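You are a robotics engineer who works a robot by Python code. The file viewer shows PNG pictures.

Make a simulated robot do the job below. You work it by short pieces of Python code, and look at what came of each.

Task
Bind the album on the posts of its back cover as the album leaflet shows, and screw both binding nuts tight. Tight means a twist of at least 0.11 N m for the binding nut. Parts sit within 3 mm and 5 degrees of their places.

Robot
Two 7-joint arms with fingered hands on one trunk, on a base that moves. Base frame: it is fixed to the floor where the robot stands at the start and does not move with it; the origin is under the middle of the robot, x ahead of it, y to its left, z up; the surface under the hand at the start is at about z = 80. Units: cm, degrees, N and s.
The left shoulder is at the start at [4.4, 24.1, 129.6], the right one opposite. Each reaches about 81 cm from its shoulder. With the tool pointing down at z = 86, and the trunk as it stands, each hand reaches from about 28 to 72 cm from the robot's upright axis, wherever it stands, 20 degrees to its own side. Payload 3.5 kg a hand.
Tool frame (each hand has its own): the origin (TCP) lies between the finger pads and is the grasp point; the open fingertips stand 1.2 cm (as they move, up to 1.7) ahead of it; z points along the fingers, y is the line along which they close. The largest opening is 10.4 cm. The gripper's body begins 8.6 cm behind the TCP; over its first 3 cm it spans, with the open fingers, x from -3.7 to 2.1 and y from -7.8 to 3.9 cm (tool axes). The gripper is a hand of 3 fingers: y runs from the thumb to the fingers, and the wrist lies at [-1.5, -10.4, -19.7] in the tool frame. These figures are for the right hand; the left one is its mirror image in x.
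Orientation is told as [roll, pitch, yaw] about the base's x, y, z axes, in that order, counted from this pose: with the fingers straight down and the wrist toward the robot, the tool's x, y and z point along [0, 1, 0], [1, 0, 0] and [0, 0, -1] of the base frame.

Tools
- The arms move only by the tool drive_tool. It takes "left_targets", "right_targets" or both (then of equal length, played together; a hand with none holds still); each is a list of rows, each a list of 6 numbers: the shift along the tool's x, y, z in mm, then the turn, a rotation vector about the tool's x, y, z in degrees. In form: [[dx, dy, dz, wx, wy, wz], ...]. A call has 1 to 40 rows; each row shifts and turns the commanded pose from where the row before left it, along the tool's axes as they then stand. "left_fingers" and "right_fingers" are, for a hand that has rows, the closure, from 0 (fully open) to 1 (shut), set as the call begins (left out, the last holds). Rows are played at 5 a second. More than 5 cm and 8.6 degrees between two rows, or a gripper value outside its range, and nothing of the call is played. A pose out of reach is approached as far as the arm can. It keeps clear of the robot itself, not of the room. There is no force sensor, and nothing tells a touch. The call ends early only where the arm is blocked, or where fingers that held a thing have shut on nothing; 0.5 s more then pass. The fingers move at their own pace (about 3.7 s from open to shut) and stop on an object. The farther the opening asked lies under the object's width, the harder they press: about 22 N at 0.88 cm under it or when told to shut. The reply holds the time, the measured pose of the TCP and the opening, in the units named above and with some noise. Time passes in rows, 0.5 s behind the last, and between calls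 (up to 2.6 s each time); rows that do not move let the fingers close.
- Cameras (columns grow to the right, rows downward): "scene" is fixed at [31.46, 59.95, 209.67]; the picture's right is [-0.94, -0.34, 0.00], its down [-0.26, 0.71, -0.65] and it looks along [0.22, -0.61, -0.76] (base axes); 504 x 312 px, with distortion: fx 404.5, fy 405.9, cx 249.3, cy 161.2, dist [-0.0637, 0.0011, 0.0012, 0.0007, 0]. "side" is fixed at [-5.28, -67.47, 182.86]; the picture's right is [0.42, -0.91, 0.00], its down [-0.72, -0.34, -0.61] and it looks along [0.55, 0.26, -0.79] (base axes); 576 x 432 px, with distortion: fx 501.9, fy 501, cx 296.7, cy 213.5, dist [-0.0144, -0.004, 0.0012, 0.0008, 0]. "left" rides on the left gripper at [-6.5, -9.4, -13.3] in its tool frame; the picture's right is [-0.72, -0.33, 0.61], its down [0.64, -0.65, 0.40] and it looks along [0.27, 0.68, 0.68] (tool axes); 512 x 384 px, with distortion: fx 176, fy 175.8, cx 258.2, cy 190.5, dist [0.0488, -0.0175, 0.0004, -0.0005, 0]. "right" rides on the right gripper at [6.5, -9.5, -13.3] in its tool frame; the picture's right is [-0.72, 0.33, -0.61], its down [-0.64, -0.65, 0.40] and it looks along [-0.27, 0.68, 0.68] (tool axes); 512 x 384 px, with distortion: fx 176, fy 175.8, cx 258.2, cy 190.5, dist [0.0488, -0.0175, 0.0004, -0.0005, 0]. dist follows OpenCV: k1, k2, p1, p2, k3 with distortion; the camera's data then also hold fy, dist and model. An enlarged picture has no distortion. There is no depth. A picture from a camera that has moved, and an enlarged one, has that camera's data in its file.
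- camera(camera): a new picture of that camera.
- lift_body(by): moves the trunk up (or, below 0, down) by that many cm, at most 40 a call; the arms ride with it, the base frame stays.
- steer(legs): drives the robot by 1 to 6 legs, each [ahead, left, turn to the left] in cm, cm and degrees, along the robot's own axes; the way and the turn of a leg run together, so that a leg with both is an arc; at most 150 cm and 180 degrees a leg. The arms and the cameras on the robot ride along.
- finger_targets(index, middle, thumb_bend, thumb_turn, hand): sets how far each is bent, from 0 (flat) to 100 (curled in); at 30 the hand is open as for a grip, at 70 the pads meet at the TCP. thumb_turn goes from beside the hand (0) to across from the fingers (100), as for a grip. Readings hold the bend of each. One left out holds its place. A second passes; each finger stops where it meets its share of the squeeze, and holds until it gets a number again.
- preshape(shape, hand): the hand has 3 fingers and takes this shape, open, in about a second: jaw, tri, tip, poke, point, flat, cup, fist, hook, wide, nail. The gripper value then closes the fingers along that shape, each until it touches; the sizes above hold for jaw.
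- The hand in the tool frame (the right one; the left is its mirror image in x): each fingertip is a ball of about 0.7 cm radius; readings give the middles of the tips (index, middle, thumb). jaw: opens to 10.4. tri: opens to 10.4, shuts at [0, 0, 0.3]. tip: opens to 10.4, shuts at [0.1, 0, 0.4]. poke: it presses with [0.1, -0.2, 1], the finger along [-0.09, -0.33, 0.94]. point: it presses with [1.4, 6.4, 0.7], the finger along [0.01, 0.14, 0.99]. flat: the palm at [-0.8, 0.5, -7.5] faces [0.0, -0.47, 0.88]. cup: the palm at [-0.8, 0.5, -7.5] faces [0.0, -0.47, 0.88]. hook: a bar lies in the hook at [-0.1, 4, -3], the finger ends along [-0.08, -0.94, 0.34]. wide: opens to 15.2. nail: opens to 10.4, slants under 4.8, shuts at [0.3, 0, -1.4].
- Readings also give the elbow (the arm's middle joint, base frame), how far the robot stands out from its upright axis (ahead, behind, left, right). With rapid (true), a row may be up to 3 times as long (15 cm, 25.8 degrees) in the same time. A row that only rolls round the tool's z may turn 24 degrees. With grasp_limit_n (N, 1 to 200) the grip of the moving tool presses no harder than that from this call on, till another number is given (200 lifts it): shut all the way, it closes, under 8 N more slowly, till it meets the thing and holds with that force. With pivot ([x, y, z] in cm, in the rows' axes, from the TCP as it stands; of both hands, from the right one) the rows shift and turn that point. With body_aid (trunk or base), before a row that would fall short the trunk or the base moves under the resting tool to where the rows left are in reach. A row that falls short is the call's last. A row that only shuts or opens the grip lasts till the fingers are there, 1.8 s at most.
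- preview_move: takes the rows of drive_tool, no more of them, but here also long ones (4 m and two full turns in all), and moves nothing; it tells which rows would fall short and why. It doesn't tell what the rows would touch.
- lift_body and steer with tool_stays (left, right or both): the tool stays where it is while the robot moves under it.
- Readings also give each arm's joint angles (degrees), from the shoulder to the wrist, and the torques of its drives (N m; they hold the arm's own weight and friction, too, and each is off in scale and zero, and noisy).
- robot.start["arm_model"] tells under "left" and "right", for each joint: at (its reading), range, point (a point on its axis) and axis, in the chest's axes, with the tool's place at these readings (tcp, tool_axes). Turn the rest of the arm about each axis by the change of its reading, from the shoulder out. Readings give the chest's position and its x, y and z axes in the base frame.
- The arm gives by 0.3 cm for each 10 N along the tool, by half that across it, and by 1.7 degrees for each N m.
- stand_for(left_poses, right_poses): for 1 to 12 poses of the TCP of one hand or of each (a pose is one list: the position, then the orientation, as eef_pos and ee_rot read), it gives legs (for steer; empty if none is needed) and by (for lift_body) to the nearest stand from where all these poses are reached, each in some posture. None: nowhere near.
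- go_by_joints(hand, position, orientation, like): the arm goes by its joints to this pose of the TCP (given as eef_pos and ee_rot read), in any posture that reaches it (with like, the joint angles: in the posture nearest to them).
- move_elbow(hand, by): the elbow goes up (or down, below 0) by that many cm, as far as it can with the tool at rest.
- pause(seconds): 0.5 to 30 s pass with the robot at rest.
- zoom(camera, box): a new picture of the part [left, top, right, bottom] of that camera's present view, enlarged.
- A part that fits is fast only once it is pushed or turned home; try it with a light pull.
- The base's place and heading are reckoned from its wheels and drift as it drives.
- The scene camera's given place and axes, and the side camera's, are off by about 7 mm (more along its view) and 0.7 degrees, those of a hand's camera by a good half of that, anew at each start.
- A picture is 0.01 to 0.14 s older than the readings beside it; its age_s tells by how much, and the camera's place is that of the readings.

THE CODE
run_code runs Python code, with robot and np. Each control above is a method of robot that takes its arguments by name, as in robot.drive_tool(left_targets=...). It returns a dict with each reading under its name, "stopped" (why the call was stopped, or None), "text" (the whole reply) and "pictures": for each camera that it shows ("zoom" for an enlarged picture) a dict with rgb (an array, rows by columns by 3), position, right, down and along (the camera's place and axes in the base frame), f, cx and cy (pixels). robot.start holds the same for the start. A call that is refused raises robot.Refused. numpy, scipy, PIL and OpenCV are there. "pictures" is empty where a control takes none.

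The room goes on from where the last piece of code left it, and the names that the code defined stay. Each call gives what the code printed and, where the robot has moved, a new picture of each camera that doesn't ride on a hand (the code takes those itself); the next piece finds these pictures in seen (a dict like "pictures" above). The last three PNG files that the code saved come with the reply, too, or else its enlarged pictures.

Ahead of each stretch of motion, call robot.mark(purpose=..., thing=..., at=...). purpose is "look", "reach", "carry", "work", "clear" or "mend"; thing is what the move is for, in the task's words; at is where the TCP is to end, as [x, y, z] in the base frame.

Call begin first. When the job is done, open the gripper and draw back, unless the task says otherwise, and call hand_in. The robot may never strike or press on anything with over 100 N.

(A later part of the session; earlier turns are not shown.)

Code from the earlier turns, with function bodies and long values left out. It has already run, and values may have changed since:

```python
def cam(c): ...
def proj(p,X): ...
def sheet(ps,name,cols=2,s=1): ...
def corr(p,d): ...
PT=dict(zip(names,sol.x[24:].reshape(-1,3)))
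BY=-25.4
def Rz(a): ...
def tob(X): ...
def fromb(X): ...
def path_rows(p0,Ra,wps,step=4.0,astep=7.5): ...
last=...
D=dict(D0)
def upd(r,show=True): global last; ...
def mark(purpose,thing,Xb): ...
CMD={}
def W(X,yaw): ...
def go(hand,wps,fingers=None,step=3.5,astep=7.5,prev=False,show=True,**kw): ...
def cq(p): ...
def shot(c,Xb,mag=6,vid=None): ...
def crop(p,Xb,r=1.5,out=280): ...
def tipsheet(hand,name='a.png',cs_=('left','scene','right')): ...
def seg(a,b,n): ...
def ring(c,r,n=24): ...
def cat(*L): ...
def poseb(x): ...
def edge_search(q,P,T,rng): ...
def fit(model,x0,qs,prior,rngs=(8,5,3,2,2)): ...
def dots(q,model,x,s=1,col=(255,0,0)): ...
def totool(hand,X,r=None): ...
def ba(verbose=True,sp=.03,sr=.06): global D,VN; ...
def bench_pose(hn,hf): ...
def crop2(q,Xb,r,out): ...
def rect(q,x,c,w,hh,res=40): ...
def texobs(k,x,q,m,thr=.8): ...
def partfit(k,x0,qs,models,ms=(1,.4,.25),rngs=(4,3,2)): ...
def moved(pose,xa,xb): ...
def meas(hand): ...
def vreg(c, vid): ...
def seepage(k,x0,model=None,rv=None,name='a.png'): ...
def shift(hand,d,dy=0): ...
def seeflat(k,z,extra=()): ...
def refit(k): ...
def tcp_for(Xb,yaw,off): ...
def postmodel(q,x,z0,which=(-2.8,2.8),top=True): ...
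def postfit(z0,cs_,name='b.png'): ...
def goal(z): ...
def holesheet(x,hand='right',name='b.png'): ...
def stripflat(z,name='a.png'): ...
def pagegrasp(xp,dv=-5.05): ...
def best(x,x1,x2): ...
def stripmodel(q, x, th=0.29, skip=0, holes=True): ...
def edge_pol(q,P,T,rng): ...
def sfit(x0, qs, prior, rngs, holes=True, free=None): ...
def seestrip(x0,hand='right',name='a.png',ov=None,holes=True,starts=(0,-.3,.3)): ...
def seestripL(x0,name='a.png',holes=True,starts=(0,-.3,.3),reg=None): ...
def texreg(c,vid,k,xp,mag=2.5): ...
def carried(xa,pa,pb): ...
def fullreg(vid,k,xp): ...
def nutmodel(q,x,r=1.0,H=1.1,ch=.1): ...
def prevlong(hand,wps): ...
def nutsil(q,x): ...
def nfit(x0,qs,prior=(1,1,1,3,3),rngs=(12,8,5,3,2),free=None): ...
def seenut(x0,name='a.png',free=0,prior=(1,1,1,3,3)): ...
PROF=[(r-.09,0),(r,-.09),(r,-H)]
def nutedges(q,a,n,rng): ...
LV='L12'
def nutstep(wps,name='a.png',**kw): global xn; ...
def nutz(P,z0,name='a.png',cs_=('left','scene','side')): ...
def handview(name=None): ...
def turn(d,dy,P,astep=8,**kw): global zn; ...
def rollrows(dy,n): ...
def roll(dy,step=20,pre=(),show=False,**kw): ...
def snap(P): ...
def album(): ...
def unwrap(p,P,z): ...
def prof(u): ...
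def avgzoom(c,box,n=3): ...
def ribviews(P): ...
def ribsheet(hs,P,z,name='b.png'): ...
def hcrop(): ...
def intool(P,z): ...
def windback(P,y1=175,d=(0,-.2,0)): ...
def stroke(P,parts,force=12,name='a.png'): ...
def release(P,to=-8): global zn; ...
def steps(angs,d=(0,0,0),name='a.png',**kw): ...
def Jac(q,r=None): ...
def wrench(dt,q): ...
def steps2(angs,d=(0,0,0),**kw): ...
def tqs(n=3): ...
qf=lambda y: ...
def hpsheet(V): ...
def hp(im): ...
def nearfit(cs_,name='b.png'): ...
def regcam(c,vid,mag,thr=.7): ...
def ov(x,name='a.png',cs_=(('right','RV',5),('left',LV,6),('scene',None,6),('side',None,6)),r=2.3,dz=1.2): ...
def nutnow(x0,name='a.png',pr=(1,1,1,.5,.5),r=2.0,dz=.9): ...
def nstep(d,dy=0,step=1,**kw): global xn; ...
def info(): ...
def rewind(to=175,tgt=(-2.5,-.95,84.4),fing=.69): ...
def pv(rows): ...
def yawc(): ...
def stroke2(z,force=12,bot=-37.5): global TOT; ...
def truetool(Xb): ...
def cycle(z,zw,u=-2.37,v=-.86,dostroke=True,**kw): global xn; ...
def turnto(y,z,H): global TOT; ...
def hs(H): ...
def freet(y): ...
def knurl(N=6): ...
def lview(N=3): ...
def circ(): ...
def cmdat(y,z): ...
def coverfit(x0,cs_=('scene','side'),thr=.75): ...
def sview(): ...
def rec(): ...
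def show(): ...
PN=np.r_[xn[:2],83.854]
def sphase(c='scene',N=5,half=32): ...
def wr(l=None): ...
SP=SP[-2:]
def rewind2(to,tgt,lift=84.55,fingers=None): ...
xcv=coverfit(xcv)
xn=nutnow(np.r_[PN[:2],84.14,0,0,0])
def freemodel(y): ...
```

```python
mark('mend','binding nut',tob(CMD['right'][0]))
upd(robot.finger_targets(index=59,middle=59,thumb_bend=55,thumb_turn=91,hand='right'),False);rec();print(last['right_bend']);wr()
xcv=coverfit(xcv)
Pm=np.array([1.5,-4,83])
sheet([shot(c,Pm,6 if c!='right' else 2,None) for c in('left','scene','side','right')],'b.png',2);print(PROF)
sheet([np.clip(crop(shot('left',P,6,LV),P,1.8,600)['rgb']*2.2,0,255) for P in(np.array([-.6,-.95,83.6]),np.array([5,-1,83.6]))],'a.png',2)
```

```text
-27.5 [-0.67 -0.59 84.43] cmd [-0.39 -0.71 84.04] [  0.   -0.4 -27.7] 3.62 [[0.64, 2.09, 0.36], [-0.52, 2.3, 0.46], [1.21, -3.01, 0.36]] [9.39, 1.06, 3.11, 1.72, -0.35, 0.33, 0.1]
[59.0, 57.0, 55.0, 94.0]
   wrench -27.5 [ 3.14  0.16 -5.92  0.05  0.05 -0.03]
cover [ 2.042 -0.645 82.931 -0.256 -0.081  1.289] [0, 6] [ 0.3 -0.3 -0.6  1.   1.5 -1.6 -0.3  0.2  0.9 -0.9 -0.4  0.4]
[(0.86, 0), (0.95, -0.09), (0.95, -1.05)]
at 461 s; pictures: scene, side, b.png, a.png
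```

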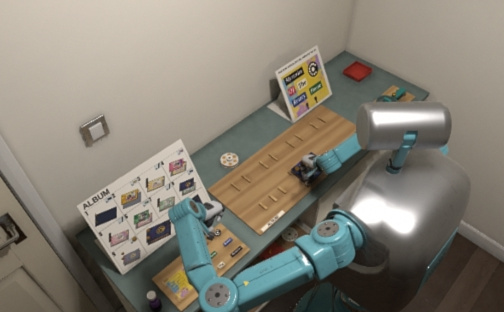

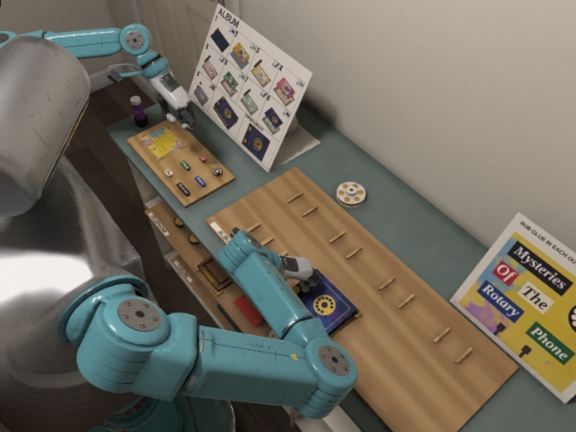

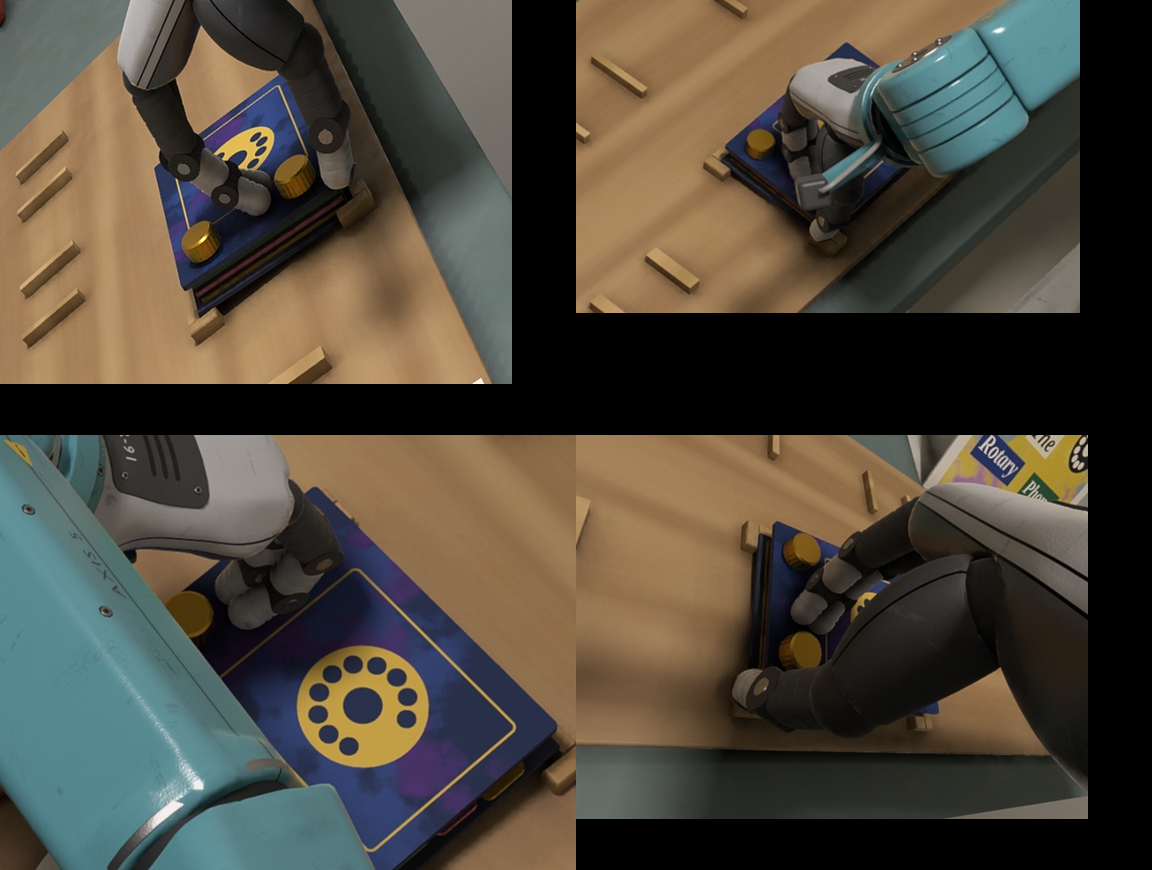

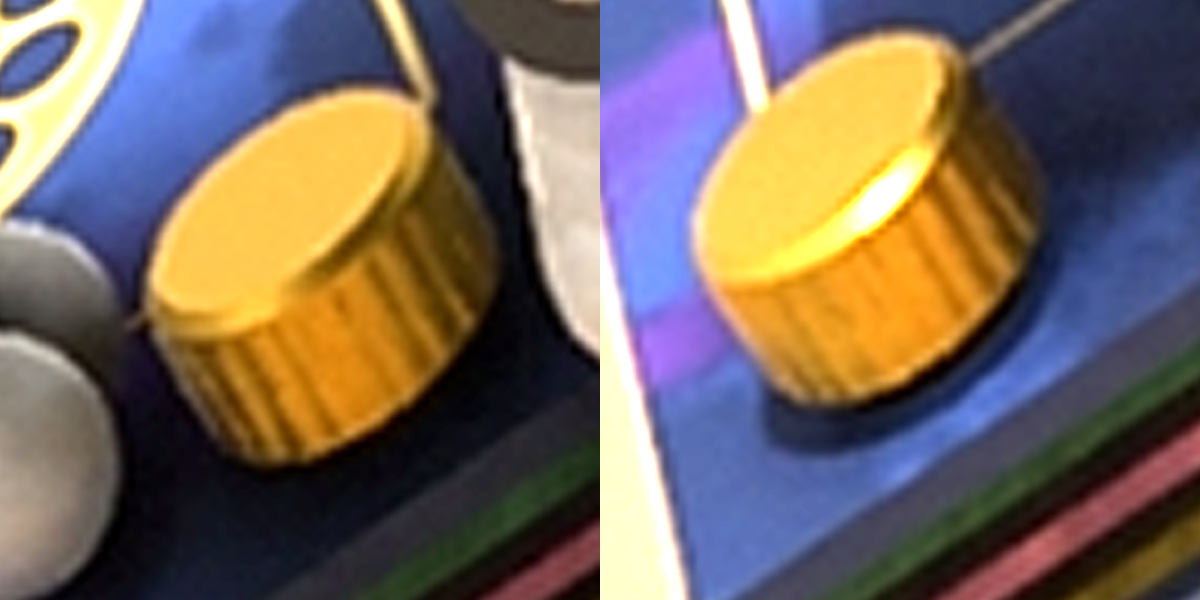

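```python
mark('mend','album',[-.3,-.7,86.2])
go('right',[([-.45,-.7,86.3],-27.5,1.2)],show=False);info()
x0=np.r_[2.1,-.7,83.2,0,-3,1]
qs=[cq(shot(c,x0[:3]+[0,-5,0],m,v)) for c,m,v in(('left',6,None),('right',2,None),('scene',6,None),('side',6,None))]
xc3=partfit('cover',x0,qs,[None]*4)
sheet(qs,'a.png',2)
sheet([np.clip(crop(shot(c,P,m),P,2.5,380)['rgb']*1.7,0,255) for c,m,P in [('left',6,np.array([7,.6,81.6])),('right',5,np.array([7,.6,81.6])),('scene',6,np.array([7,.6,81.6])),('side',6,np.array([6.7,-12,81.6])),('left',6,np.array([-2.5,.6,81.6])),('scene',6,np.array([-2.5,.6,81.6])),('left',6,np.array([-2.7,-12,81.6])),('right',5,np.array([-2.7,-12,81.6]))]],'b.png',4)
```

```text
-27.5 [-0.68 -0.8  86.26] cmd [-0.45 -0.7  86.3 ] [  0.1   0.  -27.7] 3.73 [[0.49, 2.19, 0.54], [-0.89, 2.16, 0.43], [1.15, -2.89, 0.3]] [10.98, 0.31, 4.15, 2.63, -0.43, -0.04, 0.02]
cover tex [ 2.043 -0.765 83.269 -0.224 -5.368 -0.128] fin [ 2.043 -0.765 83.269 -0.223 -5.368 -0.128] n [0, 0, 0, 6] med 0.02 []
at 462 s; pictures: scene, side, a.png, b.png
```

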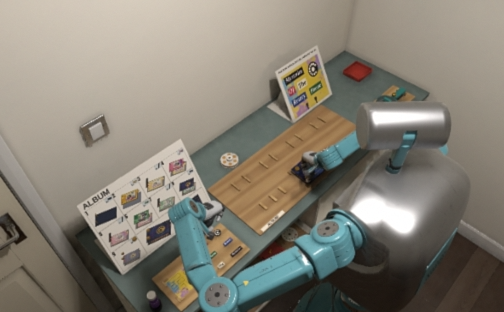

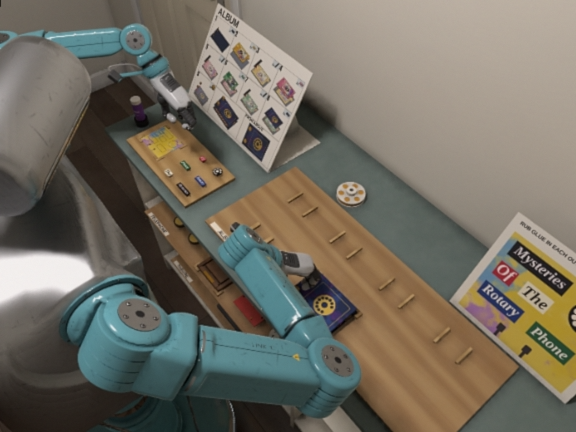

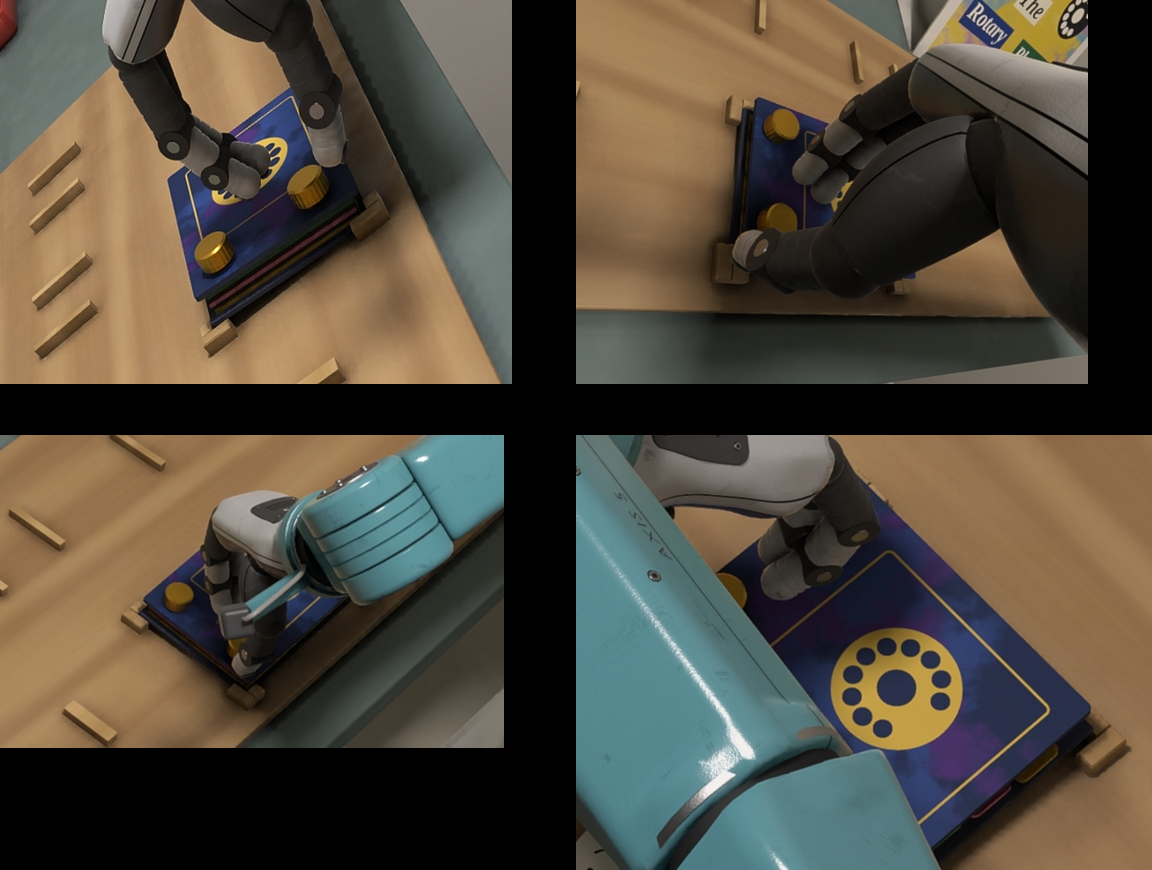

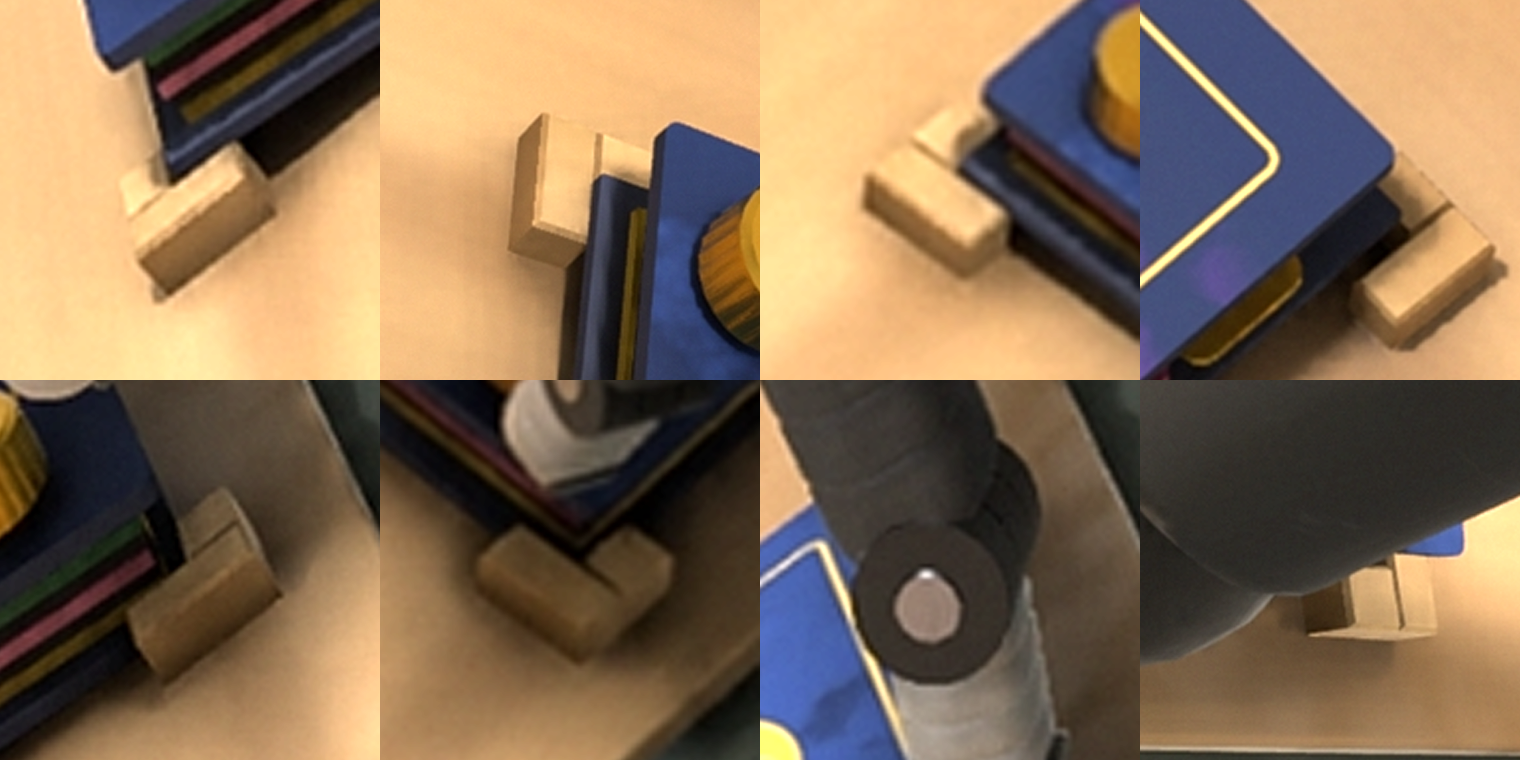

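```python
t,R=poseb(xc3);g=tob(t+R@[2.8,0,1.25]);print(g)
qs=[cq(shot('scene',g)),cq(shot('right',g,5)),cq(shot('left',g,6,None))]
for q in qs:
    x,n,e,E=nfit(np.r_[g[:2],84.85,0,-5.4,0],[q],(1,1,.001,.05,.05),(14,8,5,3,2));print(x[:3],n,e)
x,n,e,E=nfit(np.r_[g[:2],84.85,0,-5.4,0],qs[:1],(1,1,.001,.05,.05),(14,8,5,3,2));FN=x[:3].copy()
yv=np.array([np.cos(np.radians(55)),np.sin(np.radians(55)),0])
A=np.r_[FN[:2],84.95]-.45*yv
path=[([.5,-.8,87.0],-10,1.5),(A+[0,0,1.8],48,1.5),(A,55,.9)]
go('right',path,astep=8.4,prev=True)
```

```text
[ 4.714 -0.766 84.775]
[ 4.77  -0.832 84.85 ] [72] 0.23013843806709303
[ 4.908 -0.965 84.85 ] [55] 0.26525772726263996
[ 4.809 -0.919 84.85 ] [85] 0.23682416892783595
12 every row is in reach
at 462 s; pictures: scene, side, 3085_zoom.png, 3087_zoom.png, 3089_zoom.png
```

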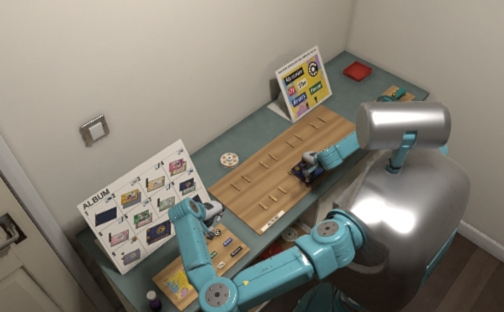

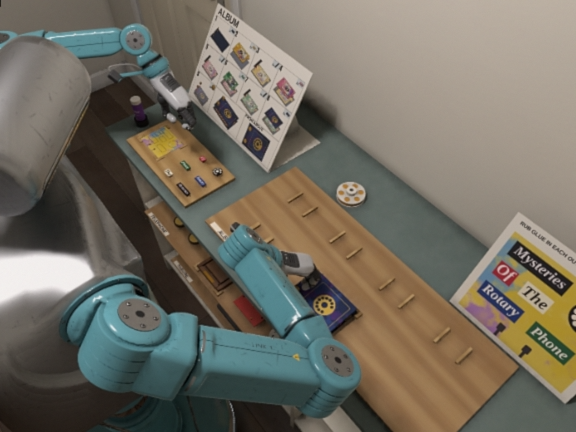

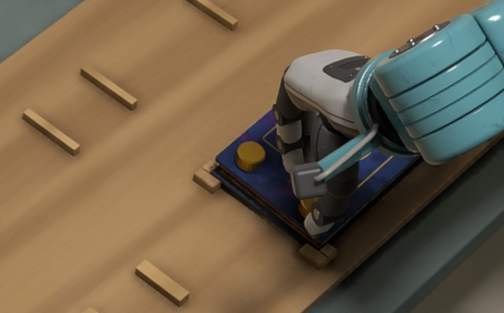

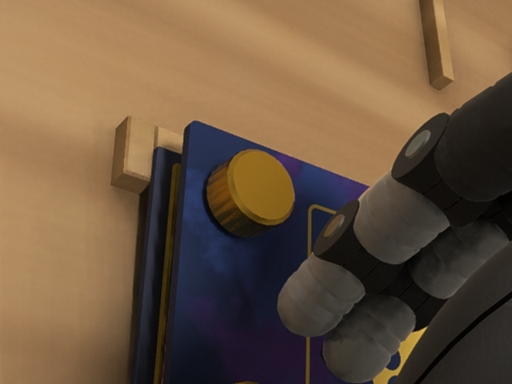

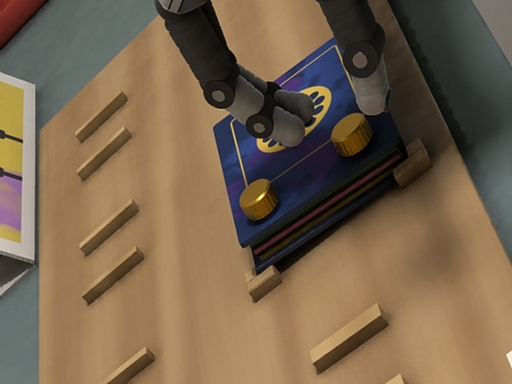

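```python
A=np.r_[FN[:2]+[.08,-.03],85.05]-.35*yv
mark('mend','album',A-.9*yv)
go('right',[([.5,-.8,87.0],-10,1.5),(A+[0,0,1.8],48,1.5),(A,55,.9),(A-.9*yv,55,.3)],fingers=.69,astep=8.4,show=False);info();wr()
Pm=np.array([2.1,-5,83])
sheet([shot(c,Pm,6 if c!='right' else 2,None) for c in('left','scene','side','right')],'a.png',2)
sheet([np.clip(crop(shot(c,P,m),P,2.5,380)['rgb']*1.7,0,255) for c,m,P in [('left',6,np.array([7,.6,81.6])),('right',5,np.array([4.8,-.8,84.])),('scene',6,np.array([7,.6,81.6])),('side',6,np.array([6.7,-12,81.6]))]],'b.png',4)
```

```text
55.0 [ 4.11 -1.92 85.11] cmd [ 4.13 -1.89 85.05] [ 0.   0.  54.7] 3.22 [[0.76, 2.45, 0.41], [-0.87, 2.47, 0.39], [0.0, -2.54, 0.29]] [10.73, 1.14, 4.46, 1.53, 0.22, 0.25, 0.06]
   wrench 55.0 [-1.61 -1.67  1.32  0.02  0.05 -0.02]
at 465 s; pictures: scene, side, a.png, b.png
```

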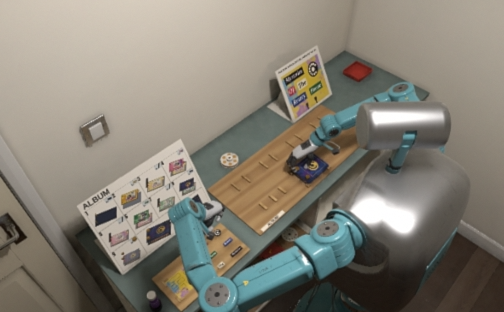

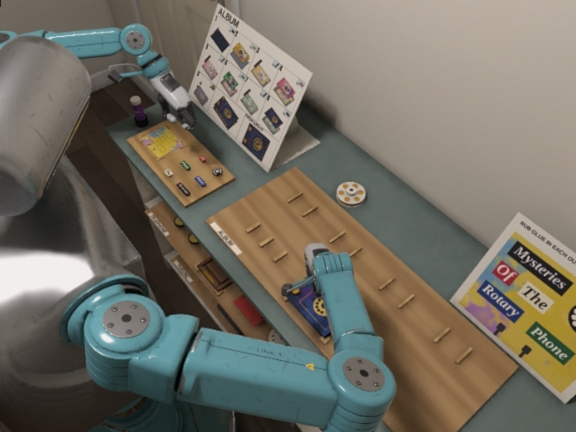

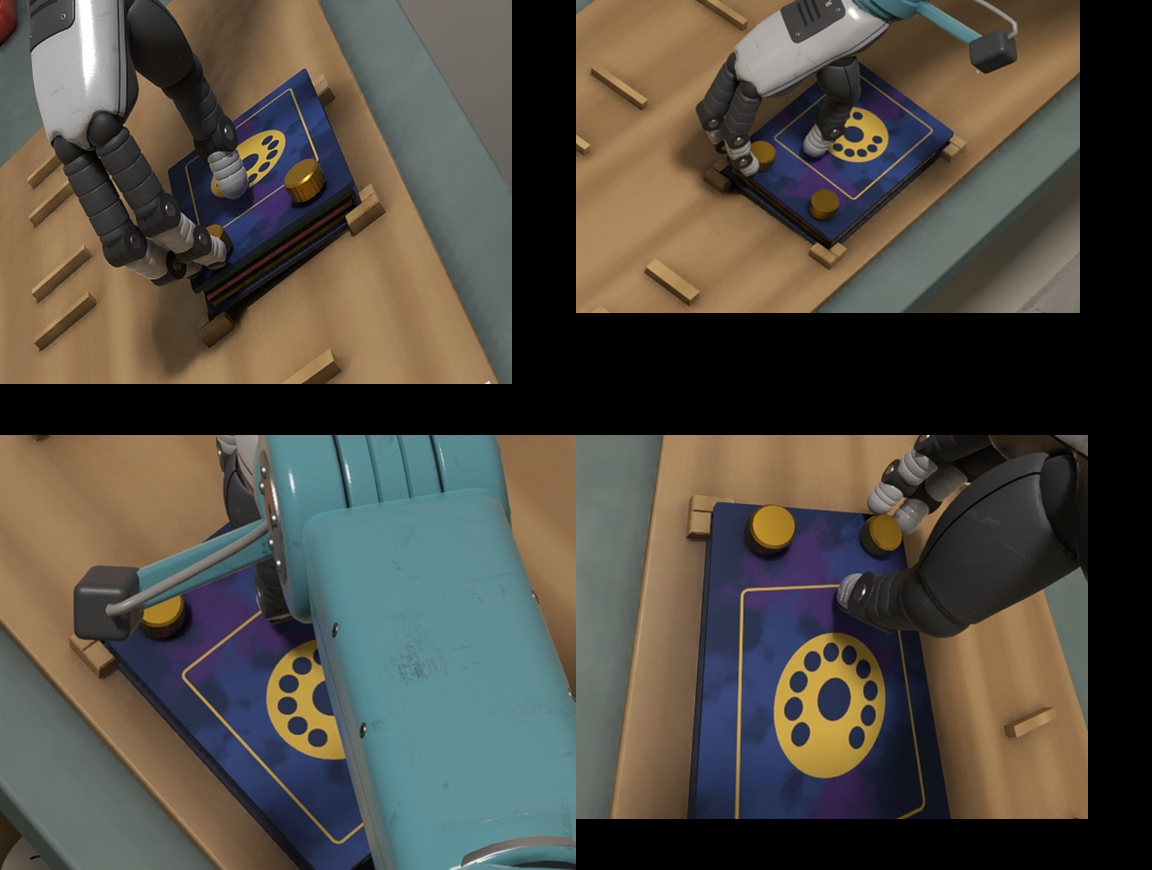

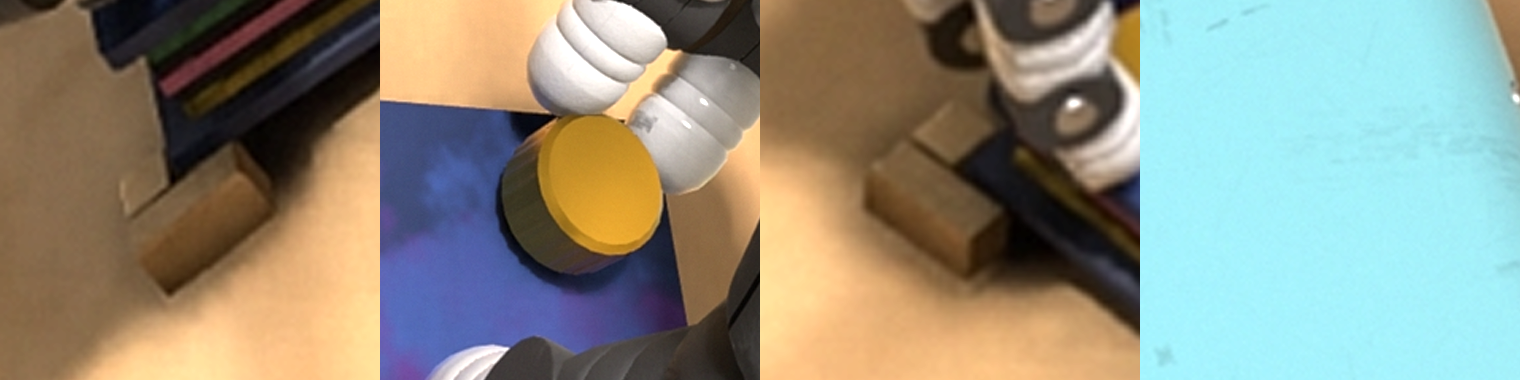

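```python
x0=np.r_[2.05,-.8,83.35,-.2,-5.4,-.2]
qs=[cq(shot(c,x0[:3]+[0,-5,0],m,v)) for c,m,v in(('scene',6,None),('side',6,None))]
xc3=partfit('cover',x0,qs,[None]*2)
print([k for k in PT.keys()])
sheet([np.clip(crop(shot(c,P,m),P,2.,380)['rgb']*g,0,255) for c,m,P,g in [('left',6,np.array([7,.6,81.6]),3),('scene',6,np.array([7,.6,81.6]),3),('left',6,np.array([-2.5,.6,81.6]),1.6),('scene',6,np.array([-2.5,.6,81.6]),1.6),('side',6,np.array([-2.5,.3,81.6]),2),('right',6,np.array([-2.5,.3,81.6]),1.6),('scene',6,np.array([-2.7,-12,81.6]),1.6),('left',6,np.array([-2.7,-12,81.6]),1.6)]],'b.png',4)
```

```text
cover tex [ 2.018 -0.88  83.294 -0.405 -4.963 -0.887] fin [ 2.018 -0.881 83.294 -0.408 -4.981 -0.89 ] n [6, 3] med 0.15 []
['board_fl', 'board_fr', 'cover_dial', 'cover_hf', 'cover_hn', 'green_dial', 'green_fl', 'green_fr', 'green_hf', 'green_hn', 'green_nl', 'green_nr', 'nut1', 'nut2', 'pink_dial', 'pink_fl', 'pink_fr', 'pink_hf', 'pink_hn', 'pink_nl', 'pink_nr', 'post_f', 'post_n', 's1_hf', 's1_hn', 'yellow_dial', 'yellow_fl', 'yellow_fr', 'yellow_hf', 'yellow_hn', 'yellow_nl', 'yellow_nr', 's2_hn', 's2_hf', 's3_hf', 's3_hn', 'cover_D', 'cover_a', 'cover_b', 'cover_c', 'cover_d', 'green_D', 'lab_l', 'lab_m', 'lab_r', 'pink_D', 'yellow_D']
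at 465 s; pictures: b.png
```

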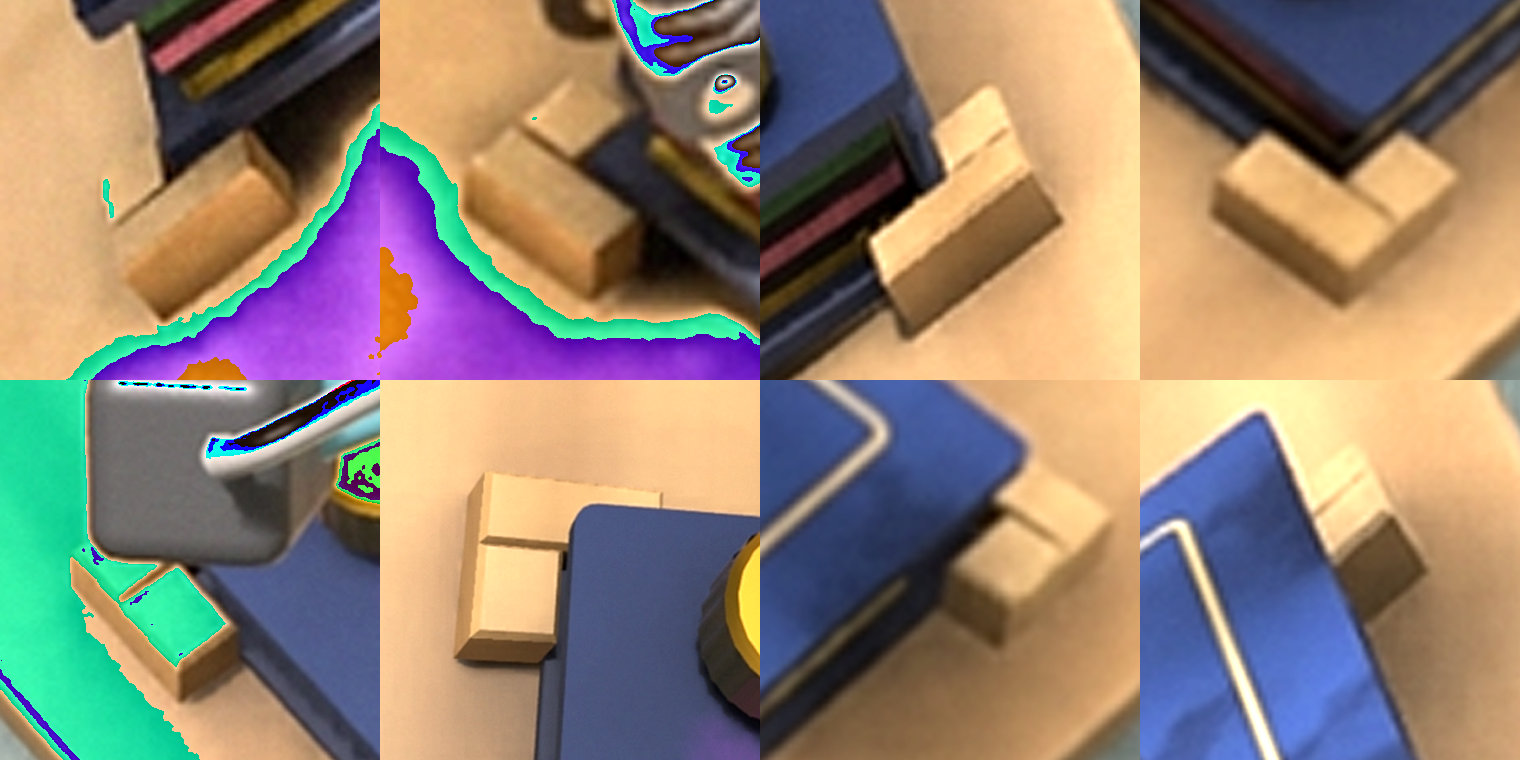

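```python
go('right',[([4.6,-1.85,84.85],55,.25),([5.08,-1.15,85.0],55,.45)],astep=8.4,show=False);info();wr()
for x0 in(np.r_[2.2,-.9,82.93,-.2,0,-.8],xc3):
    qs=[cq(shot(c,x0[:3]+[0,-5,0],m,v)) for c,m,v in(('scene',6,None),('side',6,None))]
    xc4=partfit('cover',x0,qs,[None]*2)
sheet([shot(c,Pm,6 if c!='right' else 2,None) for c in('left','scene','side','right')],'a.png',2)
```

```text
55.0 [ 4.95 -1.14 84.98] cmd [ 5.08 -1.15 85.  ] [ 0.   0.1 54.7] 3.17 [[0.88, 2.35, 0.44], [-0.94, 2.29, 0.4], [0.0, -2.54, 0.29]] [11.67, 0.18, 5.37, 1.36, 0.04, 0.7, 0.11]
   wrench 55.0 [ 0.8   0.21  1.04 -0.03  0.05 -0.1 ]
cover tex [ 2.181 -0.898 82.922 -0.422 -0.079 -0.901] fin [ 2.181 -0.897 82.93  -0.37  -0.137 -0.899] n [7, 5] med 0.14 []
cover tex [ 2.19  -0.893 82.905 -0.441 -0.162 -0.909] fin [ 2.191 -0.892 82.914 -0.384 -0.226 -0.908] n [7, 5] med 0.2 []
at 467 s; pictures: scene, side, a.png
```

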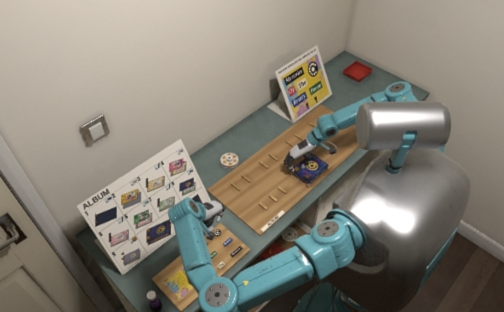

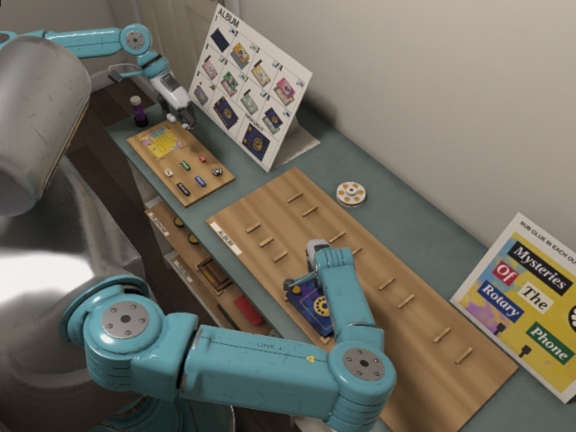

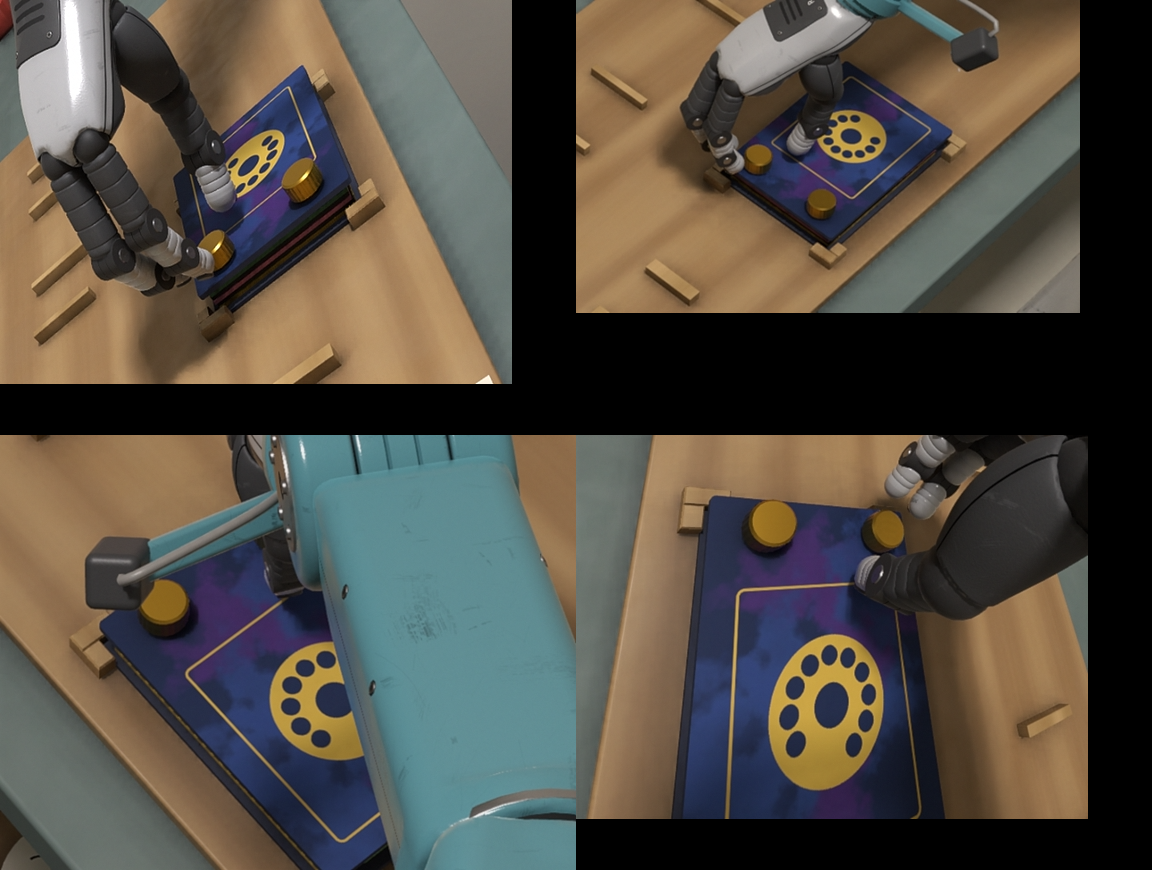

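```python
xcv=np.r_[2.185,-.895,82.925,-.37,-.15,-.9]
def bothnuts(name='a.png'):
    regcam('left',LV,6);regcam('right','RV',2);out=[];ims=[]
    t,R=poseb(xcv)
    for s in(-2.7,2.9):
        g=tob(t+R@[s,-.03,1.25]);qs=[cq(shot('right',g,5,'RV')),cq(shot('left',g,6,LV)),cq(shot('scene',g)),cq(shot('side',g))]
        x,n,e,E=nfit(np.r_[g,0,0,0],qs,(1,1,1,.05,.05),(8,5,3,2));print(x[:3],n,round(e,2),'on cover',((fromb(x[:3])-t)@R).round(3));out.append(x[:3])
        for q,ee in zip(qs,E):
            c=crop2(q,x[:3]-[0,0,.6],1.6,380);c['rgb']=np.clip(c['rgb']*1.8,0,255).astype(np.uint8);ims.append(dots(c,(ee[0][::3],None),x))
    sheet(ims,name,4);return out
NN=bothnuts()
```

```text
reg left 6 [ 0.016 -0.021  0.008 -0.027  0.004 -0.013] 0.2
reg right 8 [ 0.027  0.096  0.007 -0.007  0.002 -0.092] 0.14
[-0.538 -0.922 84.207] [48, 75, 76, 30] 0.38 on cover [-2.718 -0.078  1.288]
[ 5.072 -0.992 84.182] [43, 44, 70, 0] 0.36 on cover [ 2.892 -0.06   1.249]
at 467 s; pictures: a.png
```

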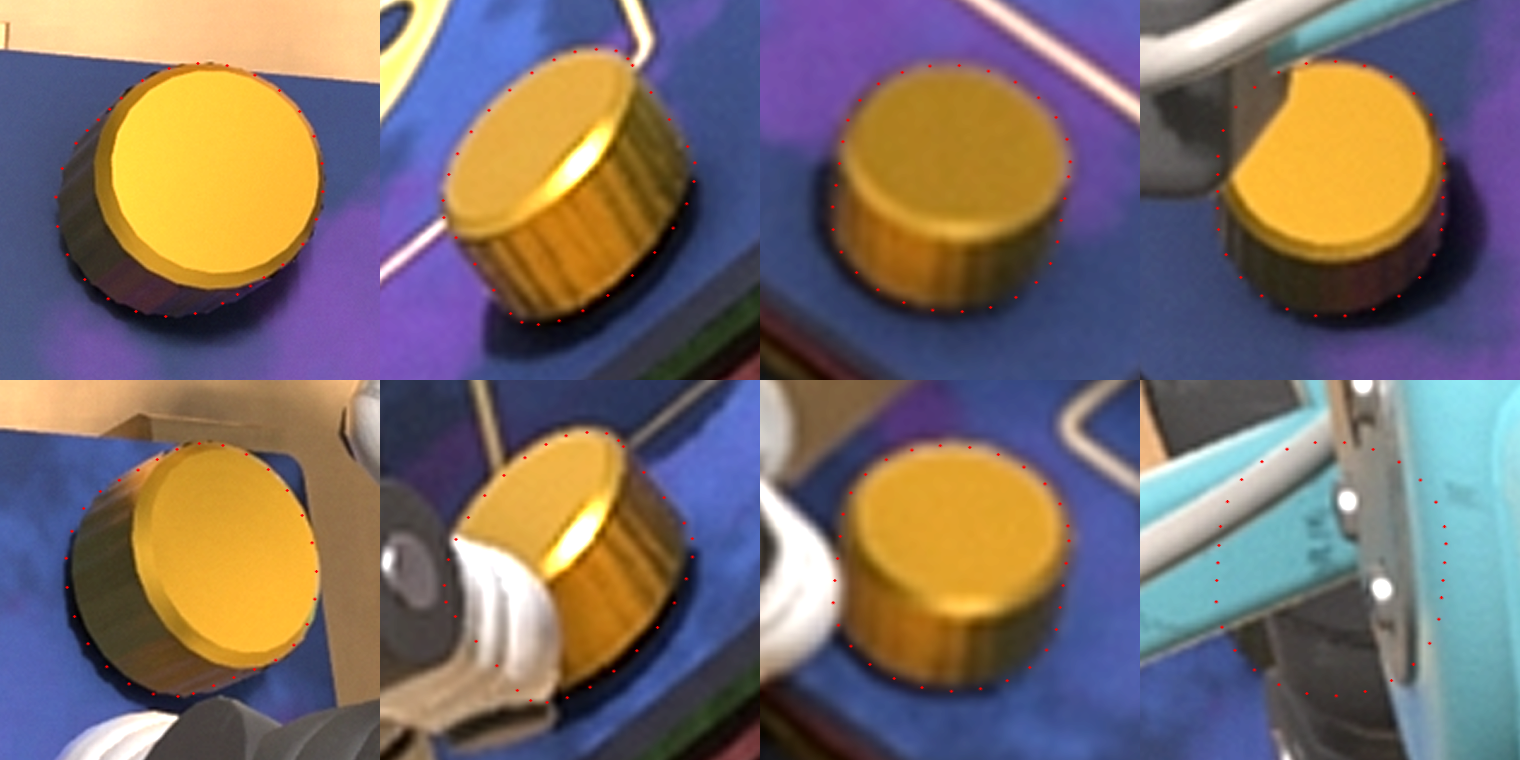

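```python
PCUR=np.r_[NN[1][:2],83.854];PFn=PCUR.copy();PN=np.r_[NN[0][:2],83.854];ZT=84.18
u,v=proj(corr(cam('left'),D['left']),fromb(np.r_[PCUR[:2],83.6]))[0];LBOX=[int(round(u-42.5)),int(round(v-32)),int(round(u-42.5))+85,int(round(v-32))+64]
tt=truetool(NN[1]);print(tt)
Rb=Rz(-BY)@CMD['right'][1];d=Rb@(tt-[.05,.1,.08]);print(d)
mark('work','binding nut',tob(CMD['right'][0])+d)
go('right',[(tob(CMD['right'][0])+d,[0,-3,53],.5)],astep=8.4,show=False);info();wr()
xn=nutnow(np.r_[NN[1],0,0,0]);print(truetool(NN[1]))
```

```text
[0.102 0.296 0.724]
[ 0.07   0.19  -0.644]
53.0 [ 5.1  -1.06 84.5 ] cmd [ 5.15 -0.96 84.36] [ 0.  -2.8 52.8] 3.17 [[0.88, 2.35, 0.44], [-0.94, 2.29, 0.4], [0.0, -2.54, 0.29]] [11.65, 1.38, 5.3, 1.94, 0.04, 0.71, 0.07]
   wrench 53.0 [-1.01 -1.24  3.16  0.04 -0.01 -0.03]
reg left 6 [ 0.011 -0.011  0.001 -0.037 -0.003 -0.019] 0.34
reg right 7 [ 0.061  0.035  0.074 -0.004  0.018 -0.031] 0.14
nut [ 5.07  -0.987 84.186  0.104 -0.044] [52, 50, 67, 0] 0.39 rel [-0.003  0.006] tool [0.068 0.023 0.316]
[-0.017  0.052  0.137]
at 467 s; pictures: scene, side, a.png
```

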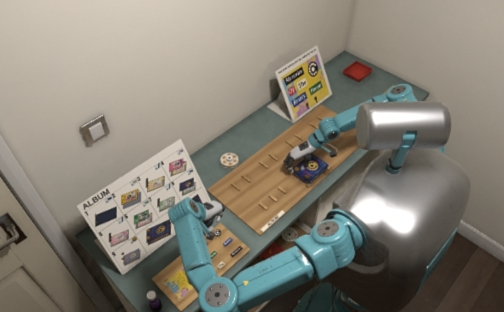

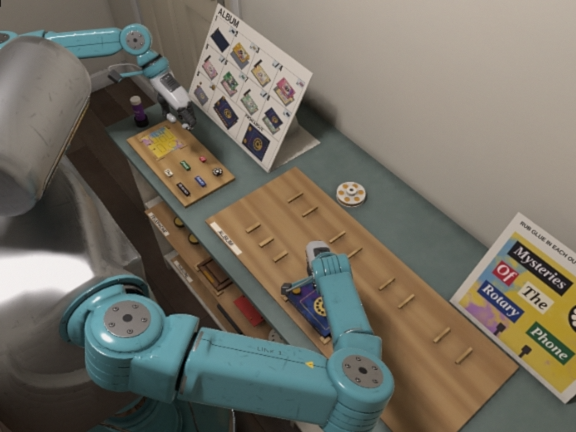

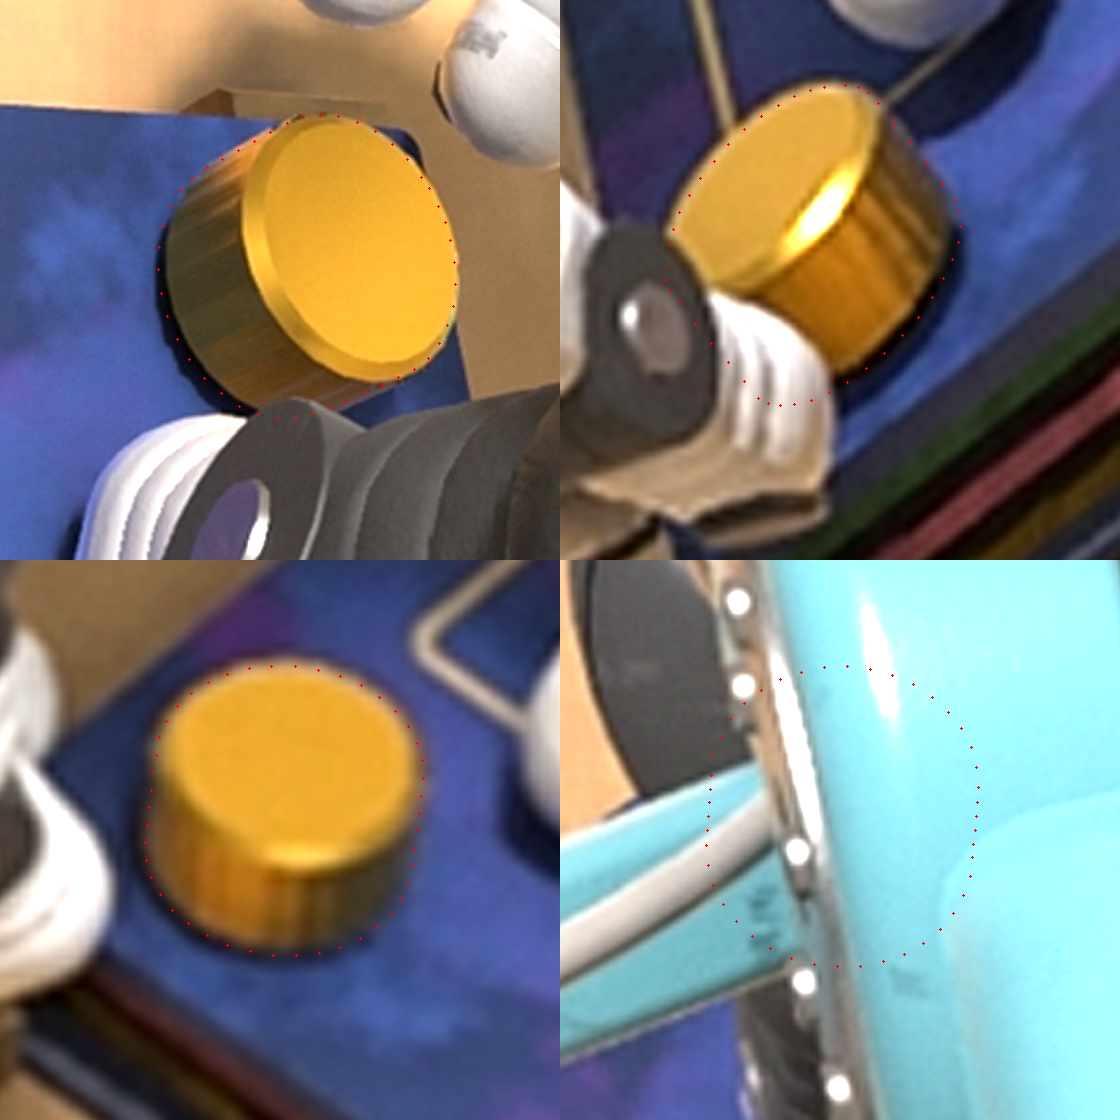

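```python
freenear=freemodel
def freemodel(y):
    Y=[-70,-12.5,17.5,53];T=np.array([[11.8,-1.1,3.8,1.8,-.03,.03,.025],[11.4,.4,4.75,2.5,-.49,.08,.03],[11.3,.8,5,2.1,-.36,.42,.035],[11.6,.8,5.3,1.6,.02,.68,.05]])
    return np.array([np.interp(y,Y,T[:,i]) for i in range(7)])
def tight(ds,a=-7.5):
    for d in ds:
        go('right',[(*shift('right',d,a),1)],astep=7.6,show=False);rec();c=circ();print('   centre',c);wr();SP.append(sphase())
        T=np.array(last['right_fingertips'])
        if T[2,0]-c[0]>.2 or T[2,0]>.15 or c[0]<-.33 or T[2,1]>-.95:
            print('SLIP -> open');upd(robot.drive_tool(right_targets=[[0]*6],right_fingers=.69),False);rec();wr();return False
    return True
V=[];SP=[sphase()]
go('right',[(*shift('right',[-.04,-.02,-.12]),1)]*9,fingers=1.,grasp_limit_n=200,show=False);rec();print('   centre',circ());wr()
tight([[0,0,-.02],[0,0,-.02],[0,.01,0]])
show();sheet(SP,'c.png',1)
```

```text
scene phase 11.3 amp 0.023 [ 5.04  -0.979] [69]
53.0 [ 4.96 -0.96 84.23] cmd [ 5.11 -0.98 84.24] [-0.2 -2.8 52.9] 1.14 [[0.83, 0.94, 0.31], [-1.07, 1.16, 0.41], [0.11, -1.46, 0.3]] [12.21, 0.8, 5.29, 1.4, 0.03, 0.68, 0.04]
   centre [-0.247 -0.045]
   wrench 53.0 [ 0.19 -0.31  0.39  0.    0.02  0.01]
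45.5 [ 4.94 -0.93 84.2 ] cmd [ 5.11 -0.98 84.22] [ 0.  -3.2 45.2] 1.18 [[0.83, 0.94, 0.31], [-1.01, 1.23, 0.36], [-0.12, -1.33, 0.18]] [11.87, 2.14, 6.09, 0.98, -0.44, 0.39, 0.04]
   centre [-0.252  0.059]
   wrench 45.5 [ 1.12 -1.97  1.2  -0.02 -0.05 -0.12]
   scene phase 13.3 amp 0.031 [ 5.236 -0.919] [37]
38.0 [ 5.05 -0.94 84.29] cmd [ 5.11 -0.98 84.2 ] [ 0.1 -2.9 37.9] 0.96 [[0.88, 0.81, 0.33], [-0.75, 1.21, 0.32], [-0.24, -1.31, 0.16]] [11.41, 3.42, 5.56, 0.94, -0.48, 0.28, 0.0]
   centre [-0.179  0.014]
   wrench 38.0 [ 0.36 -3.12  1.14  0.11 -0.06 -0.03]
   scene phase 13.6 amp 0.022 [ 5.274 -0.929] [36]
30.5 [ 4.89 -0.92 84.34] cmd [ 5.11 -0.97 84.2 ] [-0.1 -3.2 30.2] 0.97 [[0.88, 0.81, 0.33], [-0.63, 1.34, 0.43], [-0.28, -1.31, 0.19]] [11.47, 3.45, 5.71, 0.97, -0.73, -0.24, 0.02]
   centre [-0.237  0.044]
   wrench 30.5 [-0.01 -4.16  1.88 -0.01 -0.09 -0.18]
   scene phase 0.9 amp 0.043 [ 5.284 -0.957] [34]
at 471 s; pictures: scene, side, a.png, b.png, c.png
```

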